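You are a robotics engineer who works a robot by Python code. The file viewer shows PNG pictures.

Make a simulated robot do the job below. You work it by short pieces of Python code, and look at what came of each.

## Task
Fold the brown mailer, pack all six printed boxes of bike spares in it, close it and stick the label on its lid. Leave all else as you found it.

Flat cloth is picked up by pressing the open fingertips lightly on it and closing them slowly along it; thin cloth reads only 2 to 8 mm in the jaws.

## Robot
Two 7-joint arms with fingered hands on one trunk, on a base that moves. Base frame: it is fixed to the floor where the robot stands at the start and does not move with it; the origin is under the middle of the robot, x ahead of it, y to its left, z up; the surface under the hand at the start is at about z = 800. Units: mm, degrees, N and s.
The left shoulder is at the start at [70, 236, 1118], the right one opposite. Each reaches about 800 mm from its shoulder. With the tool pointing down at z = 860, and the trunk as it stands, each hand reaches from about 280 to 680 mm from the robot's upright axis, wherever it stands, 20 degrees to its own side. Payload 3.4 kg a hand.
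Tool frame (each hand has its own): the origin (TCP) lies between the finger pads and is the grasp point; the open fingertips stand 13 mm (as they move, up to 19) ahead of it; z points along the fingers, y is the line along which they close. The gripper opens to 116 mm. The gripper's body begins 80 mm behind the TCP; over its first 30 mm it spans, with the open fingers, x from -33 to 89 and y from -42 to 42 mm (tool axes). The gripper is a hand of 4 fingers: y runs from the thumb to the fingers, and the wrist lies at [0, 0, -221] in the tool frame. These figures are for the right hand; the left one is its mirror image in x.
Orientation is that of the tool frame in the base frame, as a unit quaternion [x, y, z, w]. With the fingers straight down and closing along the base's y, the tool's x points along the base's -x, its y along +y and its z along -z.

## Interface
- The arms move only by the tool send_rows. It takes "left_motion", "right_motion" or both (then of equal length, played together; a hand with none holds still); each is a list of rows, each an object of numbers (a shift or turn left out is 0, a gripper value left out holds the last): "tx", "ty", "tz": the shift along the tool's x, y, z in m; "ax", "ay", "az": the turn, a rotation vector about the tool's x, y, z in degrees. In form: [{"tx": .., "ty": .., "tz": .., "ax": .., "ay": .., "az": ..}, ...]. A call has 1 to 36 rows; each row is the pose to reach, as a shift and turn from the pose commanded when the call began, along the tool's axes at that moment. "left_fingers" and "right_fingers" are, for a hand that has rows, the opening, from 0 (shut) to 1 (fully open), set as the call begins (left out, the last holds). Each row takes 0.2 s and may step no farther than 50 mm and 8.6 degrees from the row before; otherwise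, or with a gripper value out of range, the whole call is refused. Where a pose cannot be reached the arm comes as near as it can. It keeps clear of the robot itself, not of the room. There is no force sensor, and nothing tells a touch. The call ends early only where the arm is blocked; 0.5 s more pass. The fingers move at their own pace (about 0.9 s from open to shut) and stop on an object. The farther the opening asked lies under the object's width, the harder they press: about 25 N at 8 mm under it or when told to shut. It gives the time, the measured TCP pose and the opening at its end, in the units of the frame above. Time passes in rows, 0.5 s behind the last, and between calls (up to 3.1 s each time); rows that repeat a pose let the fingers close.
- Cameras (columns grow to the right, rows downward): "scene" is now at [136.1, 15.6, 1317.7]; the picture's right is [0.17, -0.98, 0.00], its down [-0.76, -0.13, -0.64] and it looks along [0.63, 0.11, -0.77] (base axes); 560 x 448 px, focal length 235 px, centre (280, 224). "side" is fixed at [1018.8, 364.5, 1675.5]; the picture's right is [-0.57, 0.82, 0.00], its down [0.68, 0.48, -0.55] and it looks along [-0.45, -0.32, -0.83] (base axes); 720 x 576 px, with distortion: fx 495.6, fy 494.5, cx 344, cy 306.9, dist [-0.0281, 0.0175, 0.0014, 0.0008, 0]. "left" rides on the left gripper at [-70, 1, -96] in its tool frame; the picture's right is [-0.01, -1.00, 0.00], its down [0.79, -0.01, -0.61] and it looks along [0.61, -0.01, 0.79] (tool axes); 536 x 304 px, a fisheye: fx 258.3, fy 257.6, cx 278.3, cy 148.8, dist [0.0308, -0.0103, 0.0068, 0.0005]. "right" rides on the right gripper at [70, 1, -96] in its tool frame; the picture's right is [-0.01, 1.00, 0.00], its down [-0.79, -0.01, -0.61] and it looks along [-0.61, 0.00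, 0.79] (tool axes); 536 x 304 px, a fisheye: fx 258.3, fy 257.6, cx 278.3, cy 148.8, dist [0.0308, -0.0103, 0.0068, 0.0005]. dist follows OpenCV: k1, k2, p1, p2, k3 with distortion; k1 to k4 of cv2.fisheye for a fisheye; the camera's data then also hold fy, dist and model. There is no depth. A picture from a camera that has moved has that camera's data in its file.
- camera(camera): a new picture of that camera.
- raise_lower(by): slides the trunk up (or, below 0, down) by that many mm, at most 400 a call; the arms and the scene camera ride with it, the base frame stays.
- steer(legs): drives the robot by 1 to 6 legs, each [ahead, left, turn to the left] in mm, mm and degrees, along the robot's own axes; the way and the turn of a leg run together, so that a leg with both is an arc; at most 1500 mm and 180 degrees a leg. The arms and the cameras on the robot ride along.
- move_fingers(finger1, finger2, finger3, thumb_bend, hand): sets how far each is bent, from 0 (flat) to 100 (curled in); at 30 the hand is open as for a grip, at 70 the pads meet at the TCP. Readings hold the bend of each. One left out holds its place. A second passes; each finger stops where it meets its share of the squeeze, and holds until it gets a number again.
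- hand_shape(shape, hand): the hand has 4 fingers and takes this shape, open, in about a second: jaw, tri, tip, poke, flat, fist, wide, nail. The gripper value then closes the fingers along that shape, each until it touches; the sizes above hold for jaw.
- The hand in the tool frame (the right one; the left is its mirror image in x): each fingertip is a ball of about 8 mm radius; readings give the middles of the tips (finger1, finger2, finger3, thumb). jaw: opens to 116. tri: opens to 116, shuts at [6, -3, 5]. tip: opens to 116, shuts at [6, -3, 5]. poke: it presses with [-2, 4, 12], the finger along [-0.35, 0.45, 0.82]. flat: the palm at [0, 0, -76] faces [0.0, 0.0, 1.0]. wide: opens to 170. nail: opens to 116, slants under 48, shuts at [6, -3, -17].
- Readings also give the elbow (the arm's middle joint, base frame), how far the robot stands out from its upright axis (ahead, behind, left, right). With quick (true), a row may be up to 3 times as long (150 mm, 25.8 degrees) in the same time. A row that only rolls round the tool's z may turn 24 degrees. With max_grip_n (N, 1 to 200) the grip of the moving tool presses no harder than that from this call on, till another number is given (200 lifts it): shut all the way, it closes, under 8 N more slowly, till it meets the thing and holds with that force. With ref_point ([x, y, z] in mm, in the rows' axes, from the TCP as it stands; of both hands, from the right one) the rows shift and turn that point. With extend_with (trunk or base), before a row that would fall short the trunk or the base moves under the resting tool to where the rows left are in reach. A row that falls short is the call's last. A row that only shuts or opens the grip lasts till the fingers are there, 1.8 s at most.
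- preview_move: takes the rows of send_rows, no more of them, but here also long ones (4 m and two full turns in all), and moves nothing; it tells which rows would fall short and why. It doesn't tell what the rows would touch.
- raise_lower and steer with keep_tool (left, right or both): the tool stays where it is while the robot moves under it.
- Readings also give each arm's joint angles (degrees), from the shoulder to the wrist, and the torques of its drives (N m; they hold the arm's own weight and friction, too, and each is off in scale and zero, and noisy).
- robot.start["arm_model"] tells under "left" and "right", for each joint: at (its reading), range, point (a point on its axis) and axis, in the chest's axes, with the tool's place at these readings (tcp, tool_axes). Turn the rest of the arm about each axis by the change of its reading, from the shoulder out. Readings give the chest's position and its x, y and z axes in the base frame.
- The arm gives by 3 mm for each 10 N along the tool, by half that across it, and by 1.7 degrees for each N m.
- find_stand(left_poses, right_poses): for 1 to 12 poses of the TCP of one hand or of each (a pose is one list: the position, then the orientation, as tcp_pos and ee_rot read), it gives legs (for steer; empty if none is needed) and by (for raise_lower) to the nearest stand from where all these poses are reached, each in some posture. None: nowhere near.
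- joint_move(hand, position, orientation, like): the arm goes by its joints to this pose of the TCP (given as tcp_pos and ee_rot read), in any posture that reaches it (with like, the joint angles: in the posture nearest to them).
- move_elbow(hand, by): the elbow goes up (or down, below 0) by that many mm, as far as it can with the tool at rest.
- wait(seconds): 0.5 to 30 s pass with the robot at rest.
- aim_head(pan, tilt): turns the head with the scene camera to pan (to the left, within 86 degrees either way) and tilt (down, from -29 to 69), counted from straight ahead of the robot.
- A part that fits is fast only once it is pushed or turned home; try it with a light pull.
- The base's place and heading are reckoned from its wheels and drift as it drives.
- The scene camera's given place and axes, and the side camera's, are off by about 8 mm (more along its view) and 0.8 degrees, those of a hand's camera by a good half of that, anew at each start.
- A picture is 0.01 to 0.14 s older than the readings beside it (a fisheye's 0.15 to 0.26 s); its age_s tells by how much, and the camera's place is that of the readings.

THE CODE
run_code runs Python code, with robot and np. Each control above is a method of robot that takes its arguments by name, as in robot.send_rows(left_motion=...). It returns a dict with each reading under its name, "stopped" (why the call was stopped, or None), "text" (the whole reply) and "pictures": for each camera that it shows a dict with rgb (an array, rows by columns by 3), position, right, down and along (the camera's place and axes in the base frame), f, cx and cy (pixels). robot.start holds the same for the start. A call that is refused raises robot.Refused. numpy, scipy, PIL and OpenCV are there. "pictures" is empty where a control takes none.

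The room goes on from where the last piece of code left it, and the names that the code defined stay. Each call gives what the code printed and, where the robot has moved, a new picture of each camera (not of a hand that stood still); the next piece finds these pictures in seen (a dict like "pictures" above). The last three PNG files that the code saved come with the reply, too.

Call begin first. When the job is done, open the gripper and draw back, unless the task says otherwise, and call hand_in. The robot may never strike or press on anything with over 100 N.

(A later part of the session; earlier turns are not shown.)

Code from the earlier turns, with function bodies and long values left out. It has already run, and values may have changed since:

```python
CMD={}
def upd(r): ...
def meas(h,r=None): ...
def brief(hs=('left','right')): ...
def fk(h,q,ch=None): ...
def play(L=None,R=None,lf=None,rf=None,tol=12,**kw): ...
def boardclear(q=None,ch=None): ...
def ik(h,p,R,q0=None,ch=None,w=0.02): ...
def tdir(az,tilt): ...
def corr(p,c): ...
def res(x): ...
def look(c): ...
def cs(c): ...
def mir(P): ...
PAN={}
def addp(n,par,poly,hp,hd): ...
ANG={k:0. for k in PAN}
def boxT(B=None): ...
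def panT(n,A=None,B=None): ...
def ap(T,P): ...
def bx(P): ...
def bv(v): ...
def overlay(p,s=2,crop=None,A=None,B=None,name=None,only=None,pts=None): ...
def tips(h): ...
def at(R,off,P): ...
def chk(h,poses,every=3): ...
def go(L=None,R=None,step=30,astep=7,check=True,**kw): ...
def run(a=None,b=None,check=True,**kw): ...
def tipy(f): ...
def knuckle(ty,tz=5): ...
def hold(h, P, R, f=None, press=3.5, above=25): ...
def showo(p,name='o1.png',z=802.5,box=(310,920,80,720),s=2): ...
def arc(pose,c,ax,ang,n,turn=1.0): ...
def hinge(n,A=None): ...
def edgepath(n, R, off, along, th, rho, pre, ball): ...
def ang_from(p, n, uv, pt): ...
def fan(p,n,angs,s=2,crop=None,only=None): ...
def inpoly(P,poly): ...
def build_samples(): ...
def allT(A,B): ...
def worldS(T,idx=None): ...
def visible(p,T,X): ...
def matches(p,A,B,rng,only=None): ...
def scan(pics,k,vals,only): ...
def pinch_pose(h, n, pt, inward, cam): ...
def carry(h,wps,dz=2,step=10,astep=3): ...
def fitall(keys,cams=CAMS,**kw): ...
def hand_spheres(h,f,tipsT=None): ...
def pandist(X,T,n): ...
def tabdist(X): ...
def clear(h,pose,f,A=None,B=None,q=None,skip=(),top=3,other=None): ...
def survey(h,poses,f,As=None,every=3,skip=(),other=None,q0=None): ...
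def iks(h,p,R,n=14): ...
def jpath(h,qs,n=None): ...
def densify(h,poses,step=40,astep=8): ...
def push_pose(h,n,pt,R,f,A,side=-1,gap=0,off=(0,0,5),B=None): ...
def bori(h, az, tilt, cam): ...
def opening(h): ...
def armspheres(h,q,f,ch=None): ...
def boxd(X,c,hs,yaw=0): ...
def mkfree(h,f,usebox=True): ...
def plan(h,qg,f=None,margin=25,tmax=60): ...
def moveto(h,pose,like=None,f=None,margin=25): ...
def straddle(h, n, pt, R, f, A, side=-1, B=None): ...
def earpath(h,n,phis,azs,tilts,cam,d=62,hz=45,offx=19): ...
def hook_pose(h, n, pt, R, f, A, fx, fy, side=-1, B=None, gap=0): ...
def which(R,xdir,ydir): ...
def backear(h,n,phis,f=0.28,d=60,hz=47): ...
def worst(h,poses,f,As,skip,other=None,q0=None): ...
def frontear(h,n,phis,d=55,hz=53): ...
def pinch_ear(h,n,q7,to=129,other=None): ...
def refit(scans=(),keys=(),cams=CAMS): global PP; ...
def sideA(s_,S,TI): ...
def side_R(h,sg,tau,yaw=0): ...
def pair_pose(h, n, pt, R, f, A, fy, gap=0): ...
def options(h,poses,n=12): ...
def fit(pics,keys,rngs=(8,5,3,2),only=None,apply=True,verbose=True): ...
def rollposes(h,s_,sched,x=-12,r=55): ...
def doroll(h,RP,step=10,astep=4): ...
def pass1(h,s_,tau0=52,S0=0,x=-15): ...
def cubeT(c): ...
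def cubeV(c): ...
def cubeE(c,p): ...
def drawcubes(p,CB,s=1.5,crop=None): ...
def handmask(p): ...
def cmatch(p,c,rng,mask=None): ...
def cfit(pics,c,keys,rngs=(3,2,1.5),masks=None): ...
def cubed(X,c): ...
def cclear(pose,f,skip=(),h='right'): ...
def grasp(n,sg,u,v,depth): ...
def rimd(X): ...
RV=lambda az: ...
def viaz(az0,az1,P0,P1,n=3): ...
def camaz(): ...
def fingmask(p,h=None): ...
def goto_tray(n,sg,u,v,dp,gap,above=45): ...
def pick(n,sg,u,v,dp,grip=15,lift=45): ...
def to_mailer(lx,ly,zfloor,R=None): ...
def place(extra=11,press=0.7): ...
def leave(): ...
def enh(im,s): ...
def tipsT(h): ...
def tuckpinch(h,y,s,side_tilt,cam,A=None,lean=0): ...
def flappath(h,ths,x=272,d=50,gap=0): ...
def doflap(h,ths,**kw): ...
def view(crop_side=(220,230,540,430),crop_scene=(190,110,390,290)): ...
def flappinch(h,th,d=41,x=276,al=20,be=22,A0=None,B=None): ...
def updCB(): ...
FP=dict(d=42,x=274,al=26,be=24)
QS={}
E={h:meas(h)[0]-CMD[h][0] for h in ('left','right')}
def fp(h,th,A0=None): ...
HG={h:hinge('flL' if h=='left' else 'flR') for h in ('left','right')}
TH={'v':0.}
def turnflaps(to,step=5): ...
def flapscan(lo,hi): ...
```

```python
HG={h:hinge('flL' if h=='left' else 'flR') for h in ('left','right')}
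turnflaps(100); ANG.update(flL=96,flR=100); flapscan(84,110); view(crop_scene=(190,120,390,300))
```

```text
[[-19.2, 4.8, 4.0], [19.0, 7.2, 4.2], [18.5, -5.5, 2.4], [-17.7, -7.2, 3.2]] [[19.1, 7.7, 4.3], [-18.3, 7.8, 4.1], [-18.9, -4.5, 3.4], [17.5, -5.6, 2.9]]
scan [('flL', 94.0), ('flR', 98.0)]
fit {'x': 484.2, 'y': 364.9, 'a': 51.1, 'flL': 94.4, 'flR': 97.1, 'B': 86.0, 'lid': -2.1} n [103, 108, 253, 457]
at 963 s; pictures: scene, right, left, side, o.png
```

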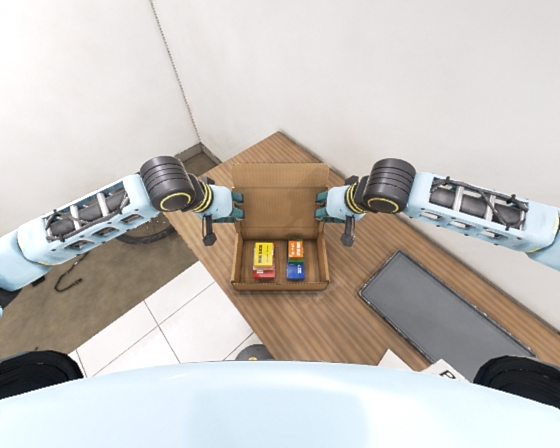

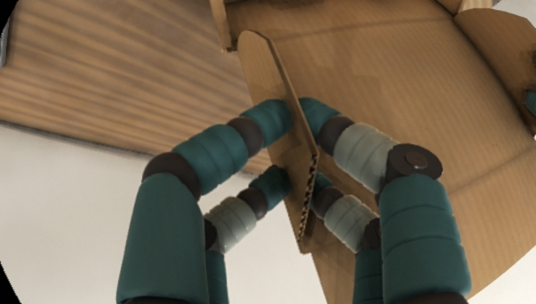

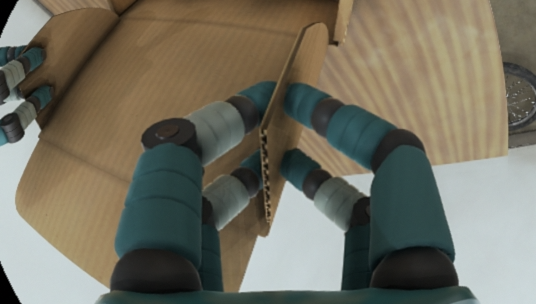

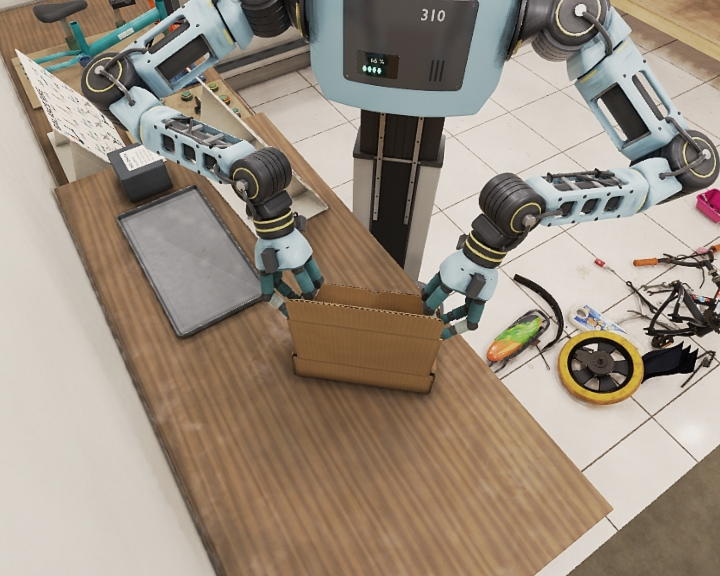

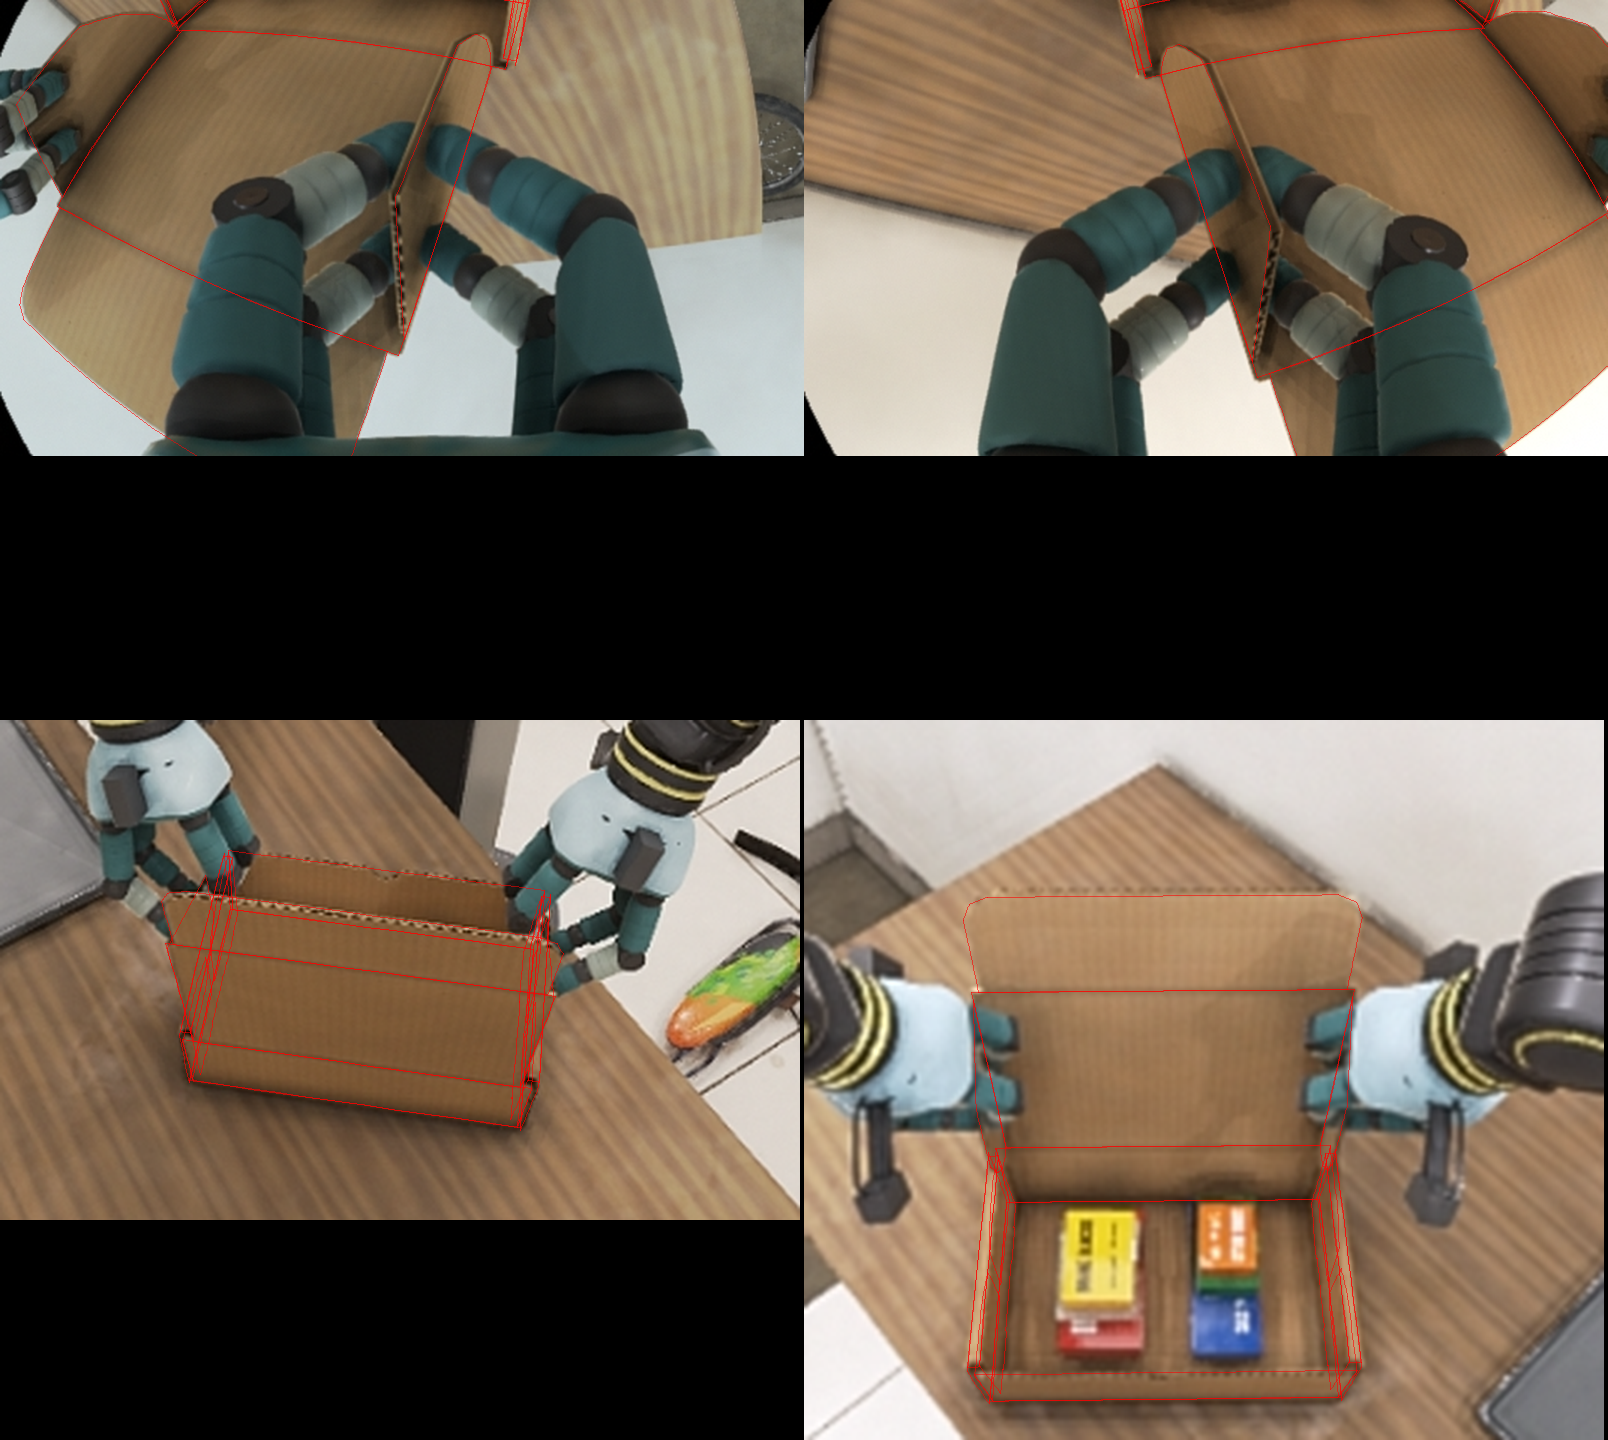

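```python
def turn2(dl,dr,step=5):
    n=int(np.ceil(max(abs(dl),abs(dr))/step)); a=arc(CMD['left'],*HG['left'],dl,n); b=arc(CMD['right'],*HG['right'],dr,n)
    A=dict(ANG); A['flL']+=dl; A['flR']+=dr
    print('clear',clear('left',a[-1],.0,A,skip=(('flL','tip','dist'),),other=(b[-1],0)),clear('right',b[-1],.0,A,skip=(('flR','tip','dist'),)))
    run(a,b); upd(robot.wait(seconds=.5)); ANG.update(flL=A['flL'],flR=A['flR'])
HG={h:hinge('flL' if h=='left' else 'flR') for h in ('left','right')}
turn2(33,30); flapscan(116,136); view(crop_scene=(190,120,390,300)); print(tipsT('left'),tipsT('right'))
```

```text
clear [(5, 'lid', 'tip'), (8, 'tuck', 'dist'), (25, 'flL', 'prox')] [(7, 'lid', 'tip'), (10, 'tuck', 'dist'), (26, 'flR', 'prox')]
scan [('flL', 126.0), ('flR', 128.0)]
fit {'x': 486.6, 'y': 367.6, 'a': 51.2, 'flL': 125.3, 'flR': 129.5, 'B': 87.3, 'lid': -2.3} n [71, 75, 225, 436]
[[-19.5, 5.2, 3.5], [19.2, 5.6, 3.9], [18.5, -5.5, 2.4], [-17.8, -7.7, 3.9]] [[19.3, 5.8, 3.4], [-18.3, 7.8, 4.1], [-18.9, -4.5, 3.4], [18.0, -5.6, 3.6]]
at 965 s; pictures: scene, right, left, side, o.png
```

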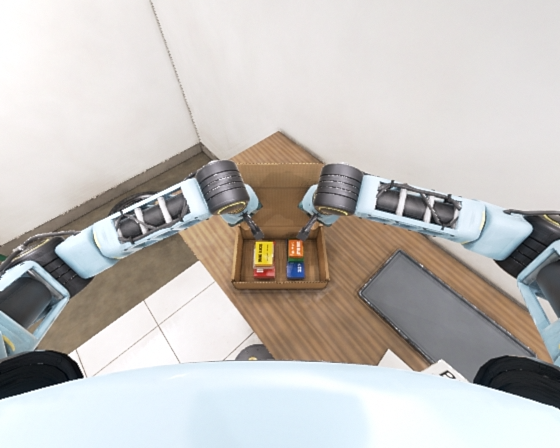

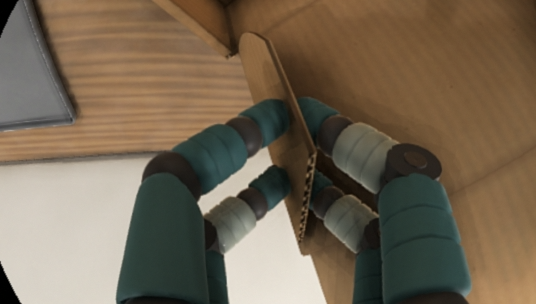

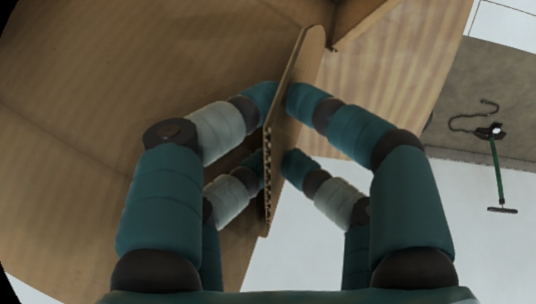

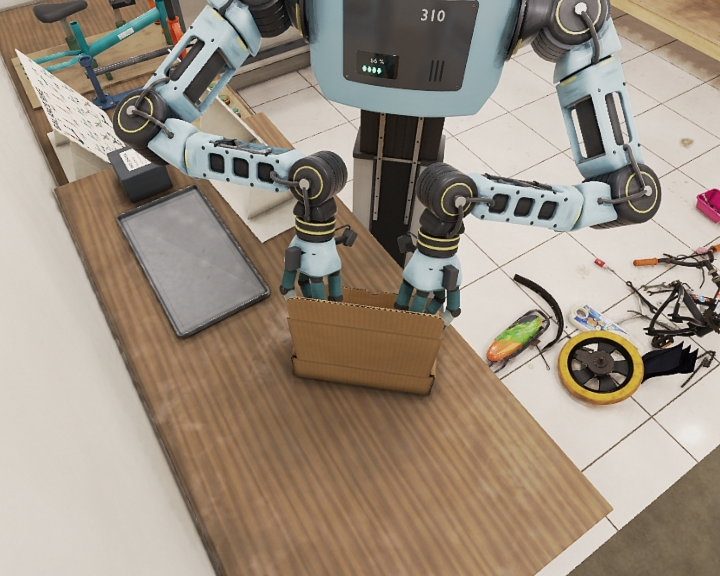

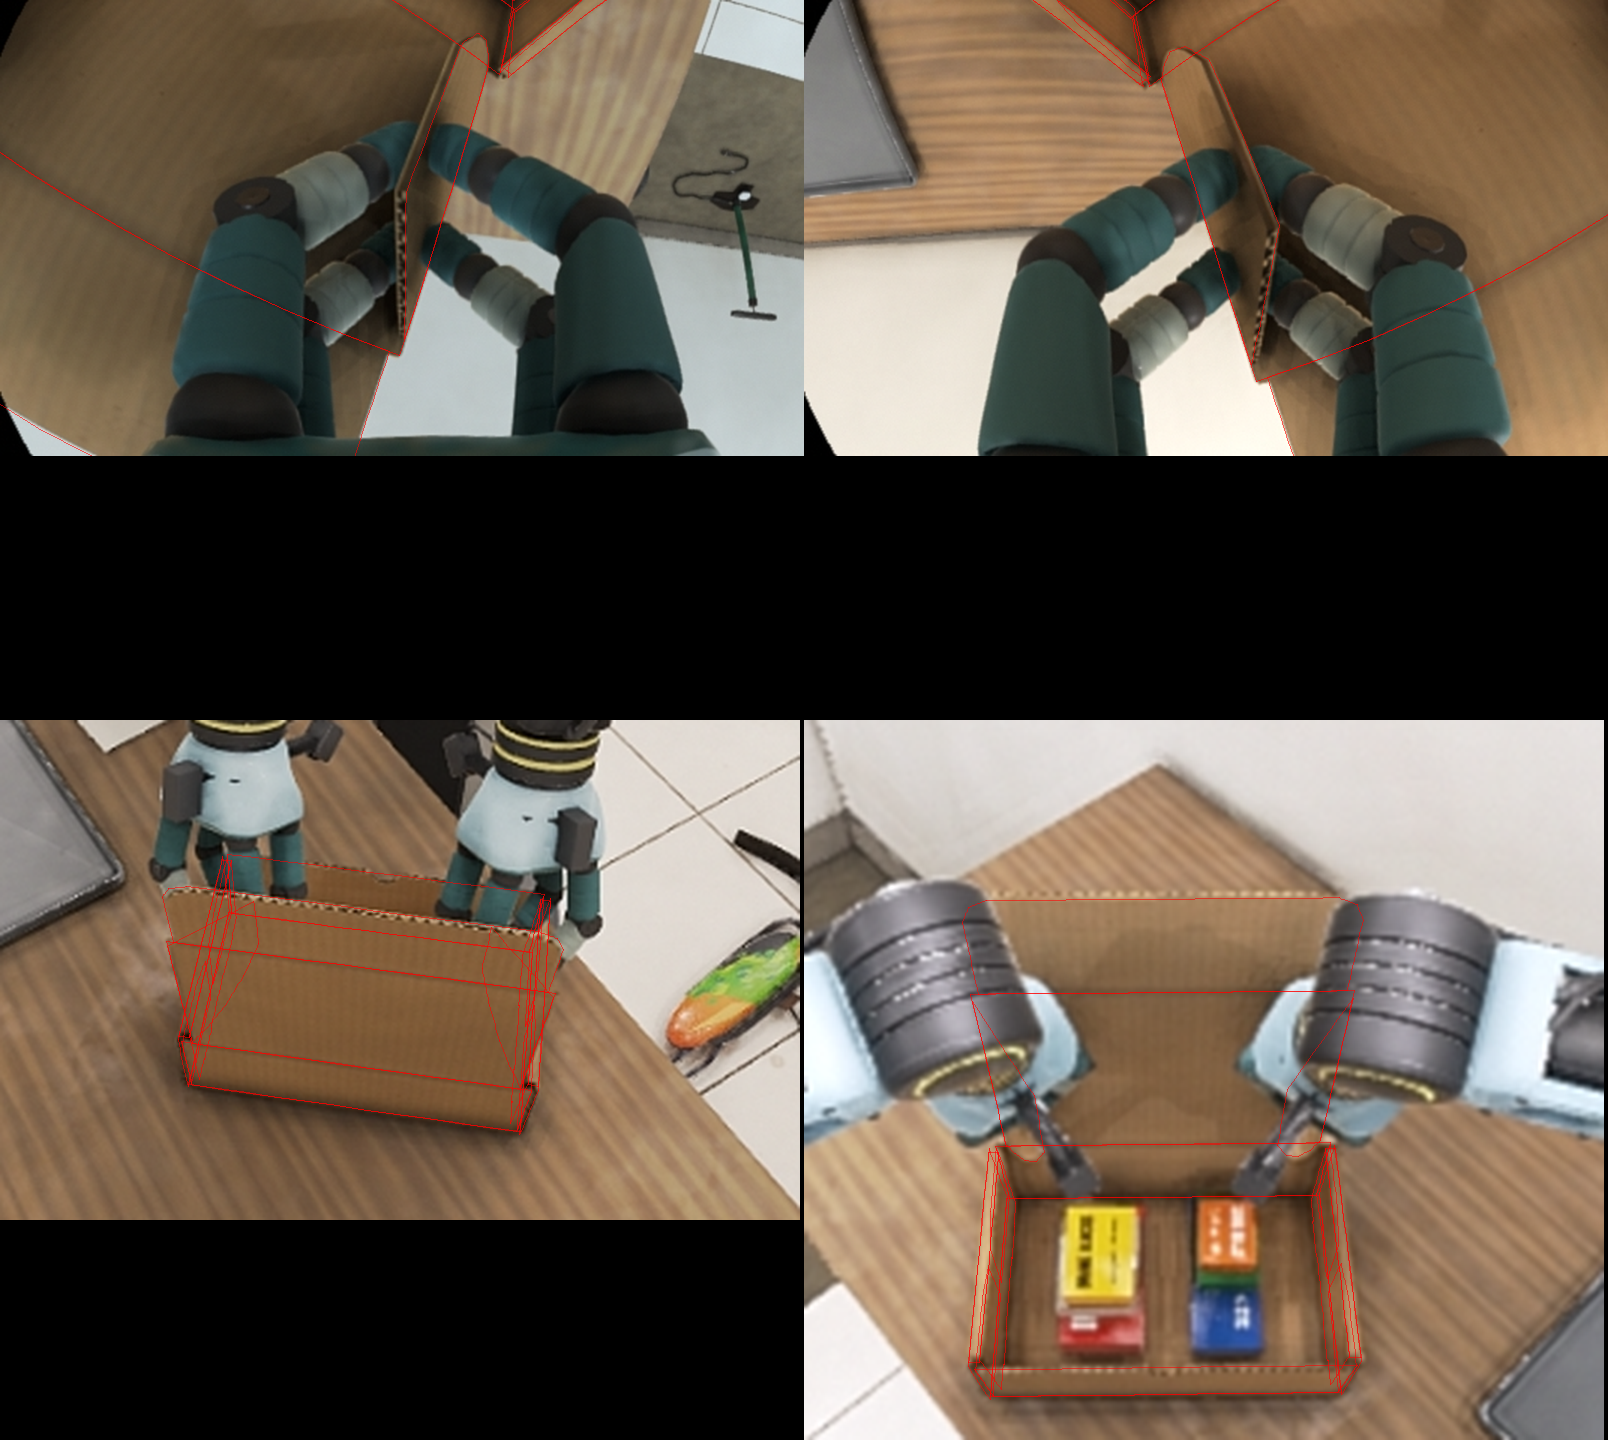

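```python
turn2(3,0.1); turn2(-41,-41)
play(L=[CMD['left']]*3,R=[CMD['right']]*3,lf=.25,rf=.25); upd(robot.wait(seconds=.5))
flapscan(70,106); view(crop_scene=(190,120,390,300))
```

```text
clear [(3, 'lid', 'tip'), (4, 'tuck', 'dist'), (27, 'flL', 'prox')] [(6, 'lid', 'tip'), (8, 'tuck', 'dist'), (25, 'flR', 'prox')]
clear [(13, 'lid', 'tip'), (25, 'tuck', 'dist'), (26, 'flL', 'prox')] [(16, 'lid', 'tip'), (25, 'flR', 'prox'), (28, 'tuck', 'dist')]
scan [('flL', 90.0), ('flR', 88.0)]
fit {'x': 486.3, 'y': 366.5, 'a': 51.0, 'flL': 89.4, 'flR': 88.5, 'B': 85.6, 'lid': 0.9} n [143, 187, 277, 464]
at 972 s; pictures: scene, right, left, side, o.png
```

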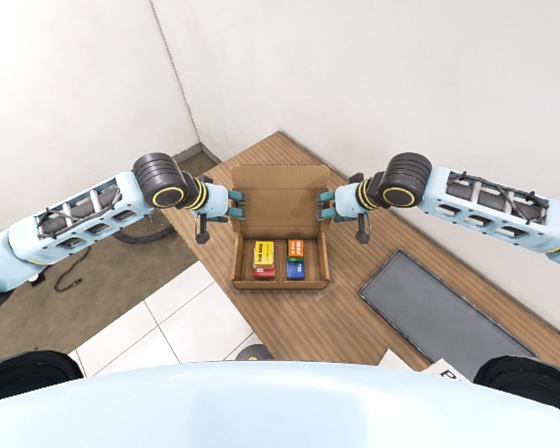

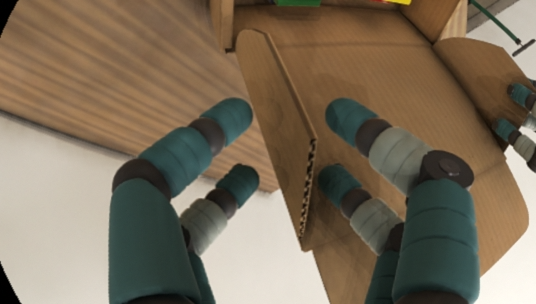

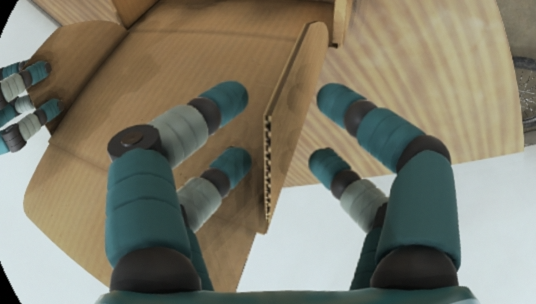

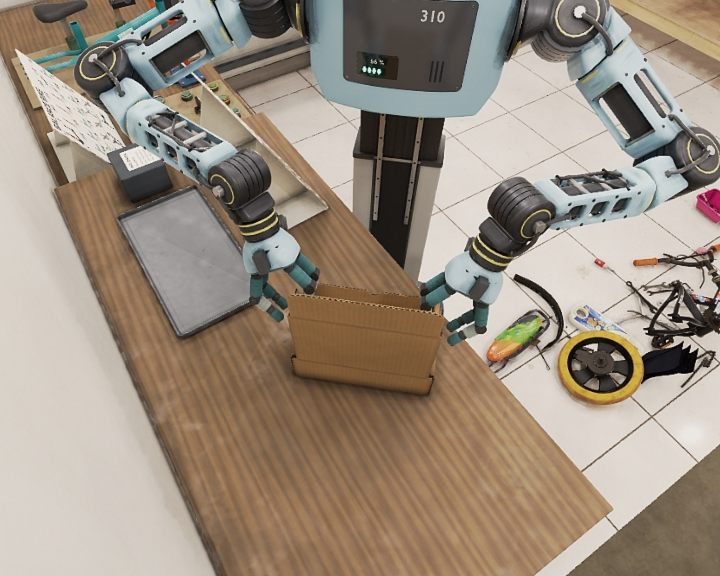

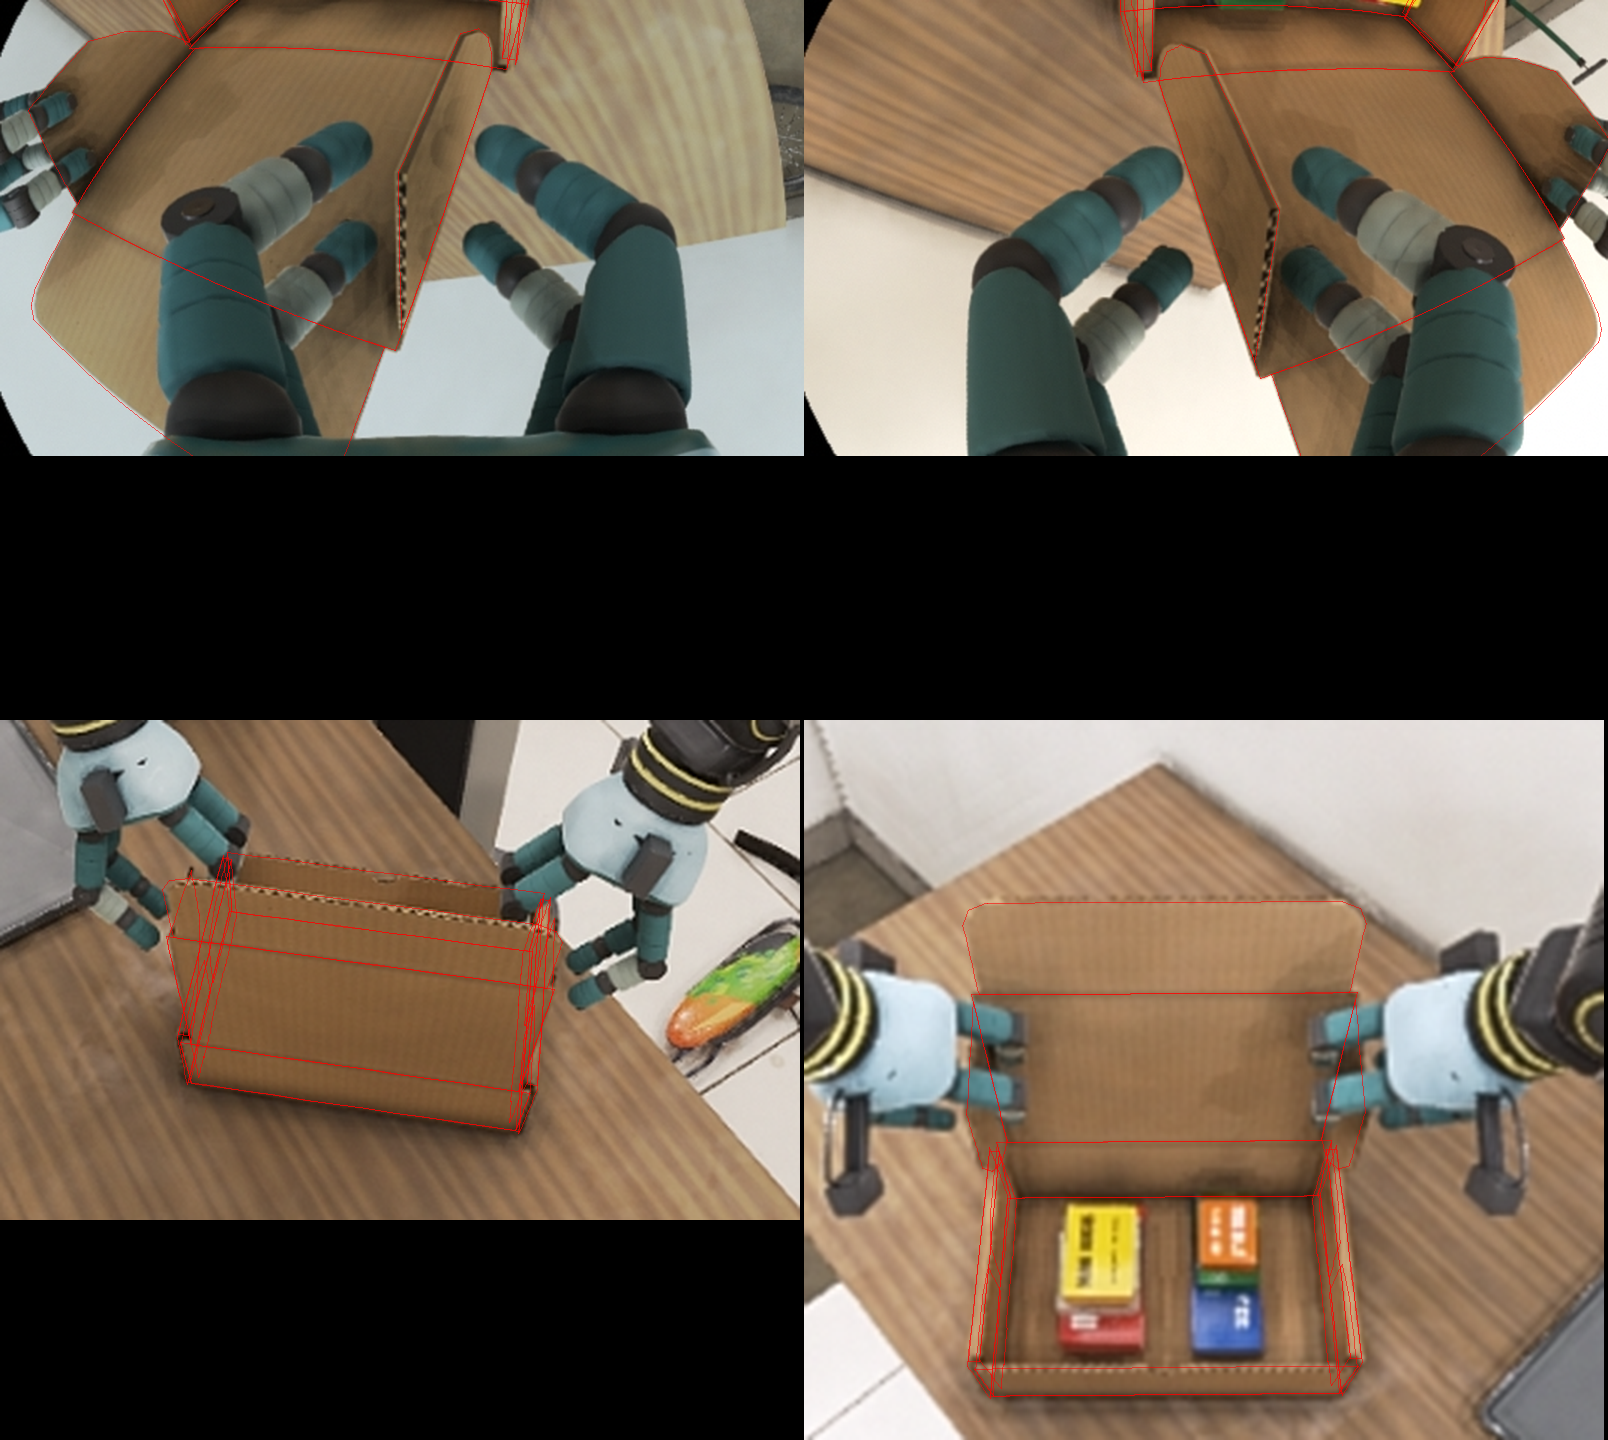

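```python
play(L=[CMD['left']]*3,R=[CMD['right']]*3,lf=.015,rf=.015); upd(robot.wait(seconds=.5))
flapscan(80,98)
HG={h:hinge('flL' if h=='left' else 'flR') for h in ('left','right')}
turn2(44.5,44.5); flapscan(122,142); view(crop_scene=(190,120,390,300))
```

```text
scan [('flL', 92.0), ('flR', 92.0)]
fit {'x': 485.6, 'y': 366.9, 'a': 50.8, 'flL': 93.0, 'flR': 90.1, 'B': 86.4, 'lid': -0.2} n [134, 172, 263, 457]
clear [(0, 'lid', 'dist'), (0, 'tuck', 'dist'), (24, 'flL', 'prox')] [(3, 'lid', 'tip'), (3, 'tuck', 'dist'), (24, 'flR', 'prox')]
scan [('flL', 134.0), ('flR', 134.0)]
fit {'x': 487.0, 'y': 368.9, 'a': 51.2, 'flL': 137.8, 'flR': 134.2, 'B': 88.5, 'lid': -1.9} n [72, 74, 218, 420]
at 978 s; pictures: scene, right, left, side, o.png
```

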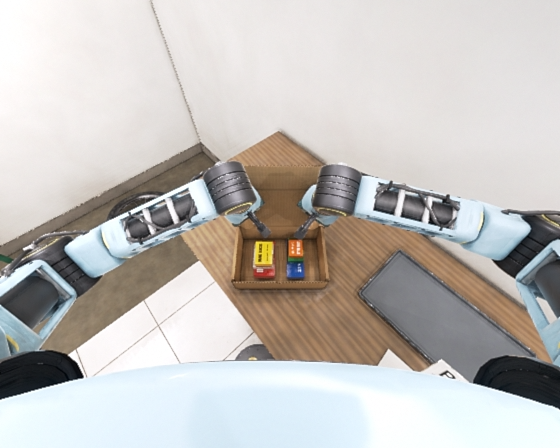

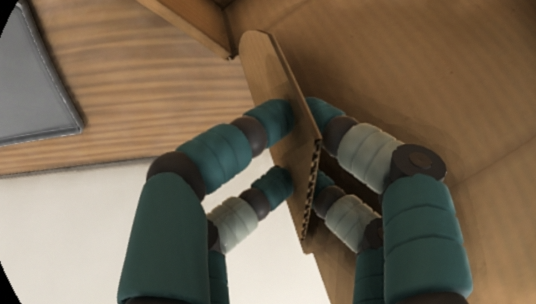

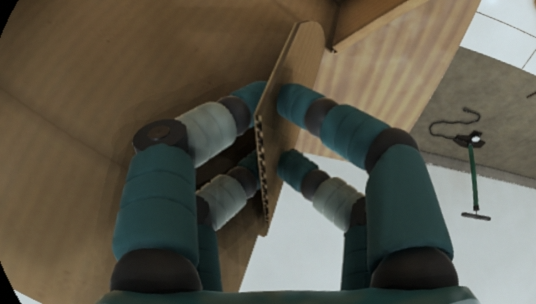

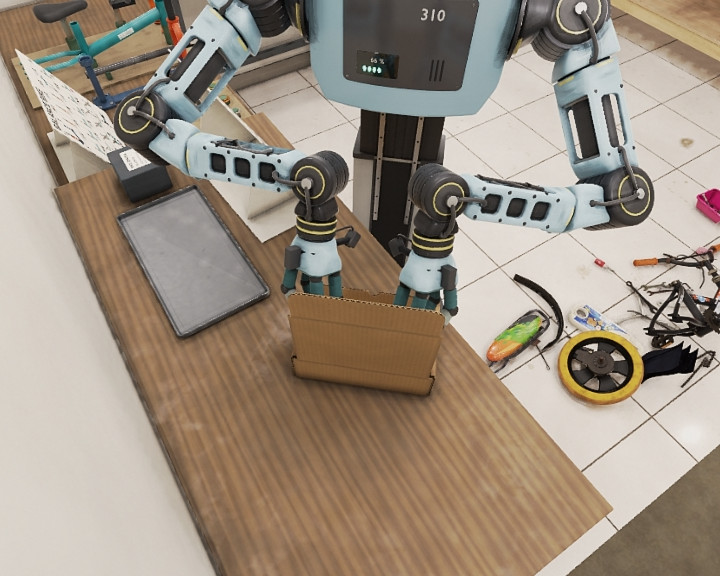

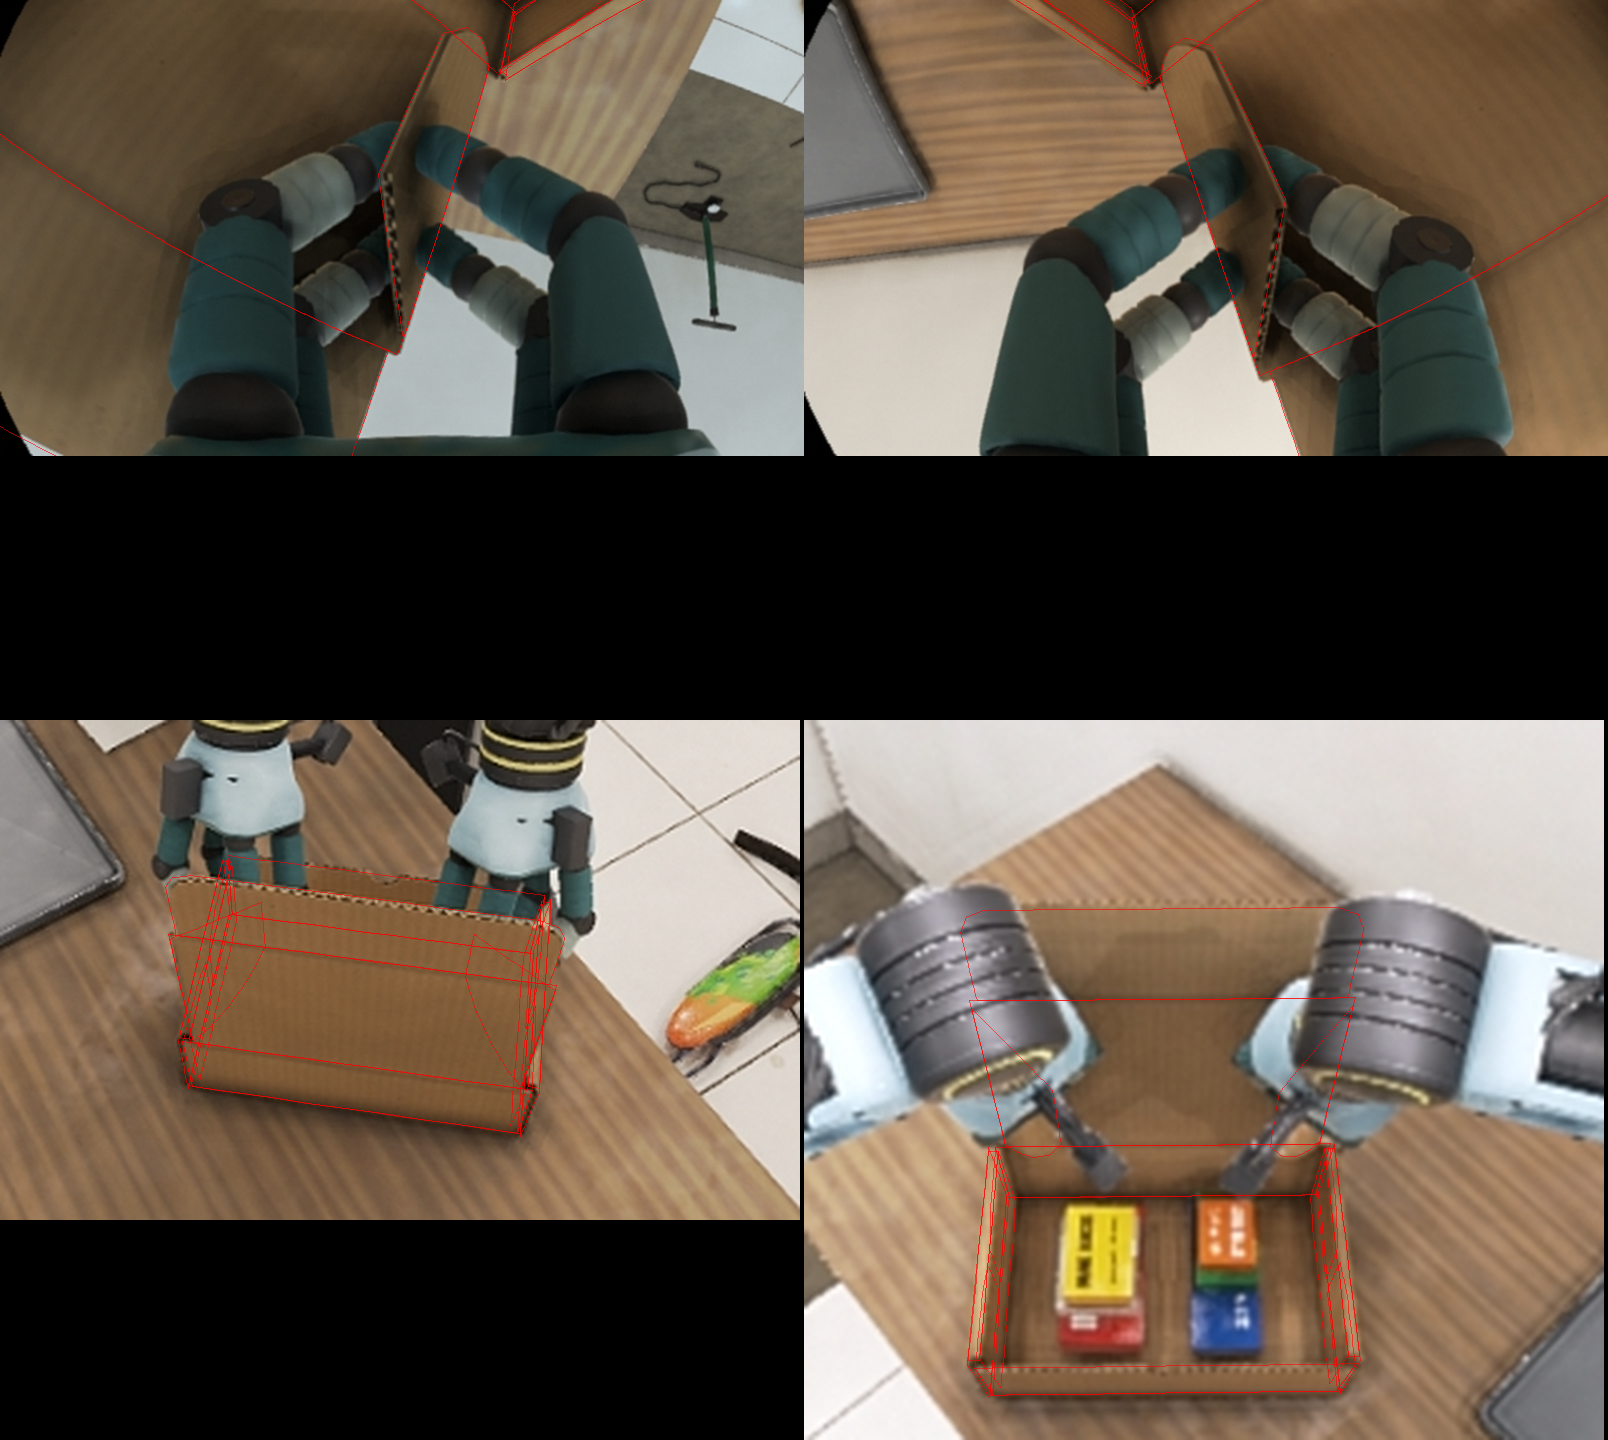

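```python
turn2(-43,-42)
play(L=[CMD['left']]*3,R=[CMD['right']]*3,lf=.3,rf=.3); upd(robot.wait(seconds=.5))
flapscan(80,106)
pl,Rl=CMD['left']; pr,Rr=CMD['right']
go(L=[(pl+bv([-15,0,55]),Rl)],R=[(pr+bv([-15,0,55]),Rr)],step=20); upd(robot.wait(seconds=.5))
flapscan(80,106); view(crop_scene=(190,120,390,300))
```

```text
clear [(9, 'lid', 'tip'), (20, 'tuck', 'dist'), (23, 'flL', 'prox')] [(12, 'lid', 'tip'), (23, 'tuck', 'dist'), (24, 'flR', 'prox')]
scan [('flL', 94.0), ('flR', 90.0)]
fit {'x': 485.2, 'y': 366.5, 'a': 51.0, 'flL': 94.5, 'flR': 92.0, 'B': 85.8, 'lid': 0.4} n [145, 161, 271, 463]
scan [('flL', 94.0), ('flR', 92.0)]
fit {'x': 484.8, 'y': 367.0, 'a': 50.9, 'flL': 93.6, 'flR': 90.7, 'B': 86.8, 'lid': -0.7} n [106, 142, 280, 469]
at 985 s; pictures: scene, right, left, side, o.png
```

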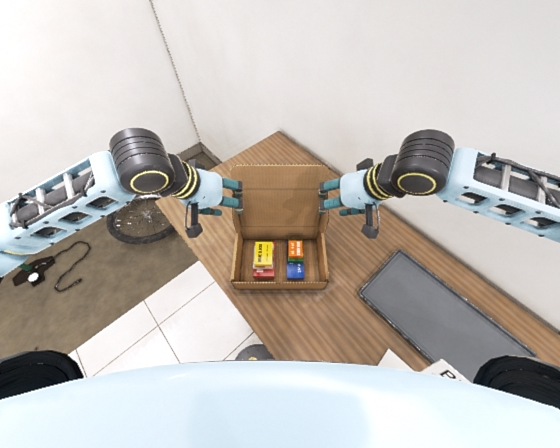

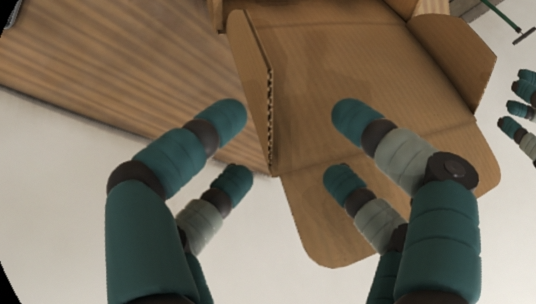

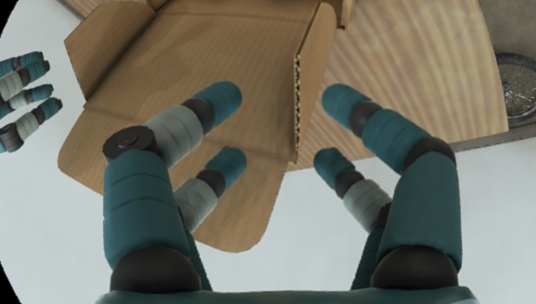

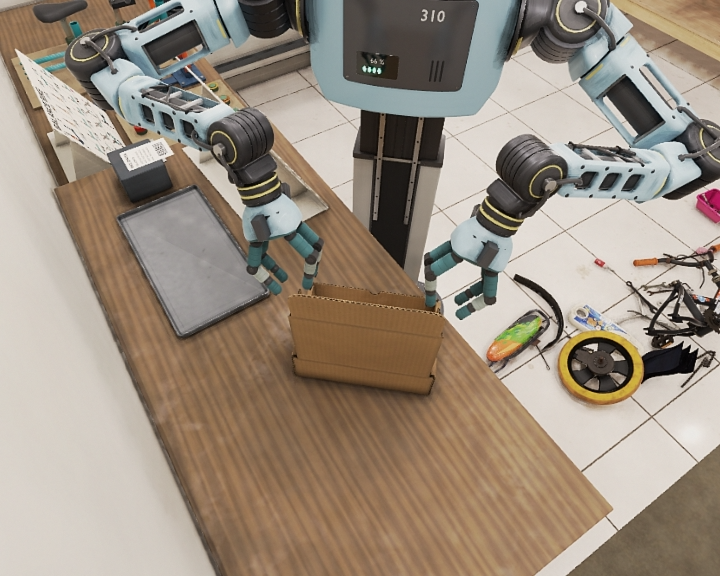

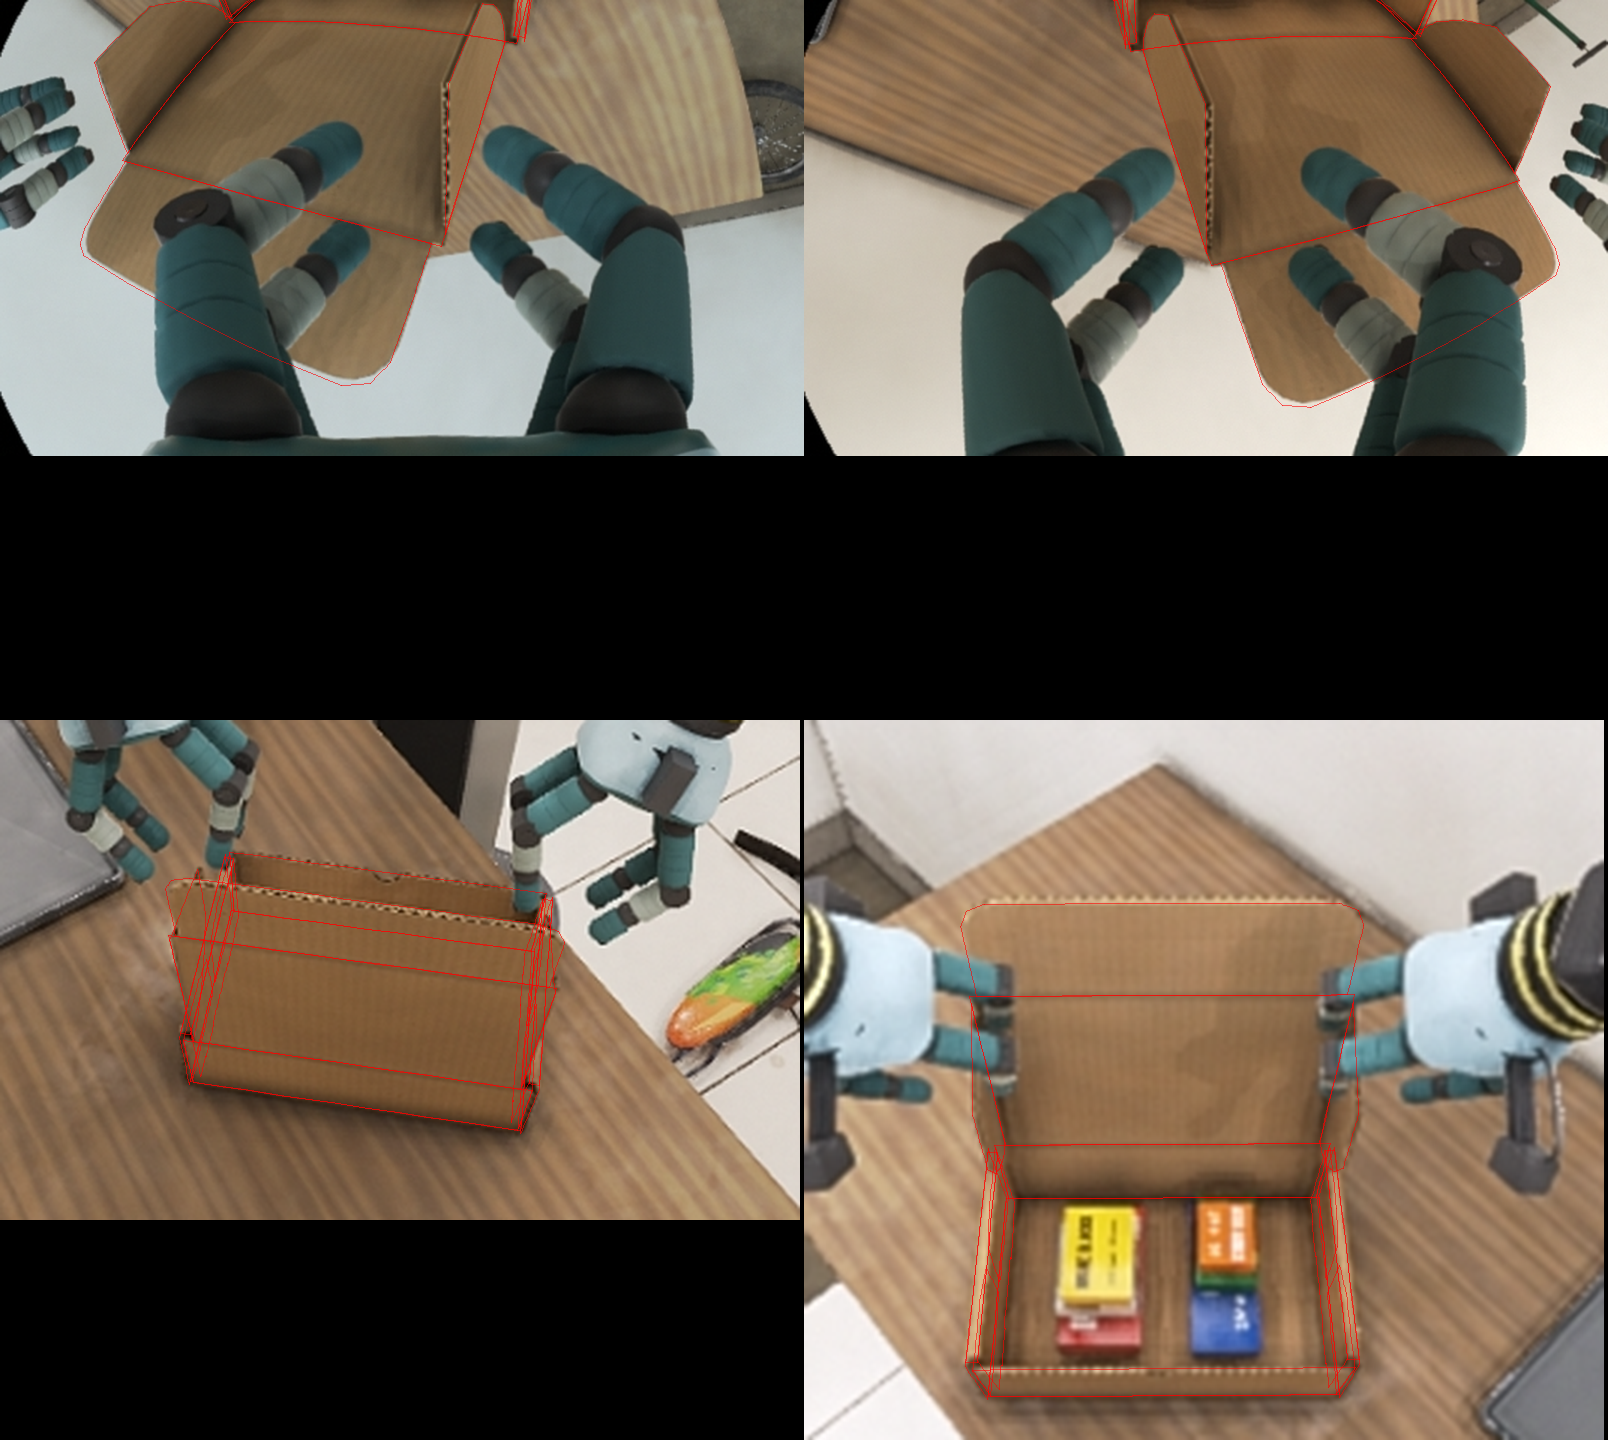

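```python
P_=PAN['tuck']['poly']; P_[P_[:,0]>380,0]-=1.5
ANG.update(flL=94,flR=91.5)
q=np.array([75,27,-71,79,92,-82,48.]); 
for ph in range(0,106,15):
    A=dict(ANG); A['tuck']=ph; ps=tuckpinch('right',-10,48,10,1,A); q,e1,e2=ik('right',*ps,q)
    print(ph,round(e1,1),q.round(0),clear('right',ps,.0,A,q=q,skip=(('tuck','tip','dist'),),top=3),round(boardclear(q)),fk('right',q)[2][3].round(0))
```

```text
0 0.0 [ 82.  17. -77.  78.  89. -92.  60.] [(30, 'tuck', 'prox'), (36, 'lid', 'tip'), (94, 'flR', 'tip')] 173 [ 669.  132. 1268.]
15 0.0 [ 81.  25. -79.  99.  76. -85.  71.] [(30, 'tuck', 'prox'), (36, 'lid', 'tip'), (93, 'flR', 'tip')] 170 [ 690.  102. 1264.]
30 0.0 [ 79.  29. -83. 114.  58. -82.  82.] [(30, 'tuck', 'prox'), (36, 'lid', 'tip'), (92, 'flR', 'tip')] 167 [ 700.   82. 1257.]
45 0.0 [ 77.  31. -89. 125.  36. -83.  92.] [(30, 'tuck', 'prox'), (36, 'lid', 'tip'), (89, 'flR', 'tip')] 161 [ 701.   73. 1243.]
60 0.0 [  73.   30. -100.  130.   10.  -87.  100.] [(30, 'tuck', 'prox'), (36, 'lid', 'tip'), (80, 'flR', 'dist')] 151 [ 696.   72. 1223.]
75 0.0 [  70.   27. -111.  128.  -14.  -92.  106.] [(30, 'tuck', 'prox'), (36, 'lid', 'tip'), (73, 'flR', 'dist')] 122 [ 685.   78. 1202.]
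90 0.0 [  66.   22. -121.  119.  -34.  -98.  112.] [(30, 'tuck', 'prox'), (35, 'lid', 'tip'), (70, 'flR', 'dist')] 99 [ 669.   89. 1181.]
105 0.0 [  62.   16. -128.  105.  -49. -104.  117.] [(30, 'tuck', 'prox'), (32, 'lid', 'tip'), (68, 'flR', 'prox')] 91 [ 646.  102. 1159.]
at 985 s; pictures: none, as the robot has not moved
```

```python
pl,Rl=CMD['left']; go(L=[(pl+bv([-10,100,10]),Rl)])
tp=tuckpinch('right',-10,47,10,1); pre=(tp[0]-tp[1].apply([0,0,60]),tp[1])
moveto('right',pre,like=[82,17,-77,78,89,-92,60],f=0.35)
upd(robot.wait(seconds=.5))
refit(keys=['B','lid','tuck']); view(crop_scene=(190,120,390,300))
```

```text
fit {'x': 485.6, 'y': 368.2, 'a': 50.9, 'B': 90.4, 'lid': -6.8, 'tuck': 3.9} n [102, 193, 268, 503]
at 994 s; pictures: scene, right, left, side, o.png
```

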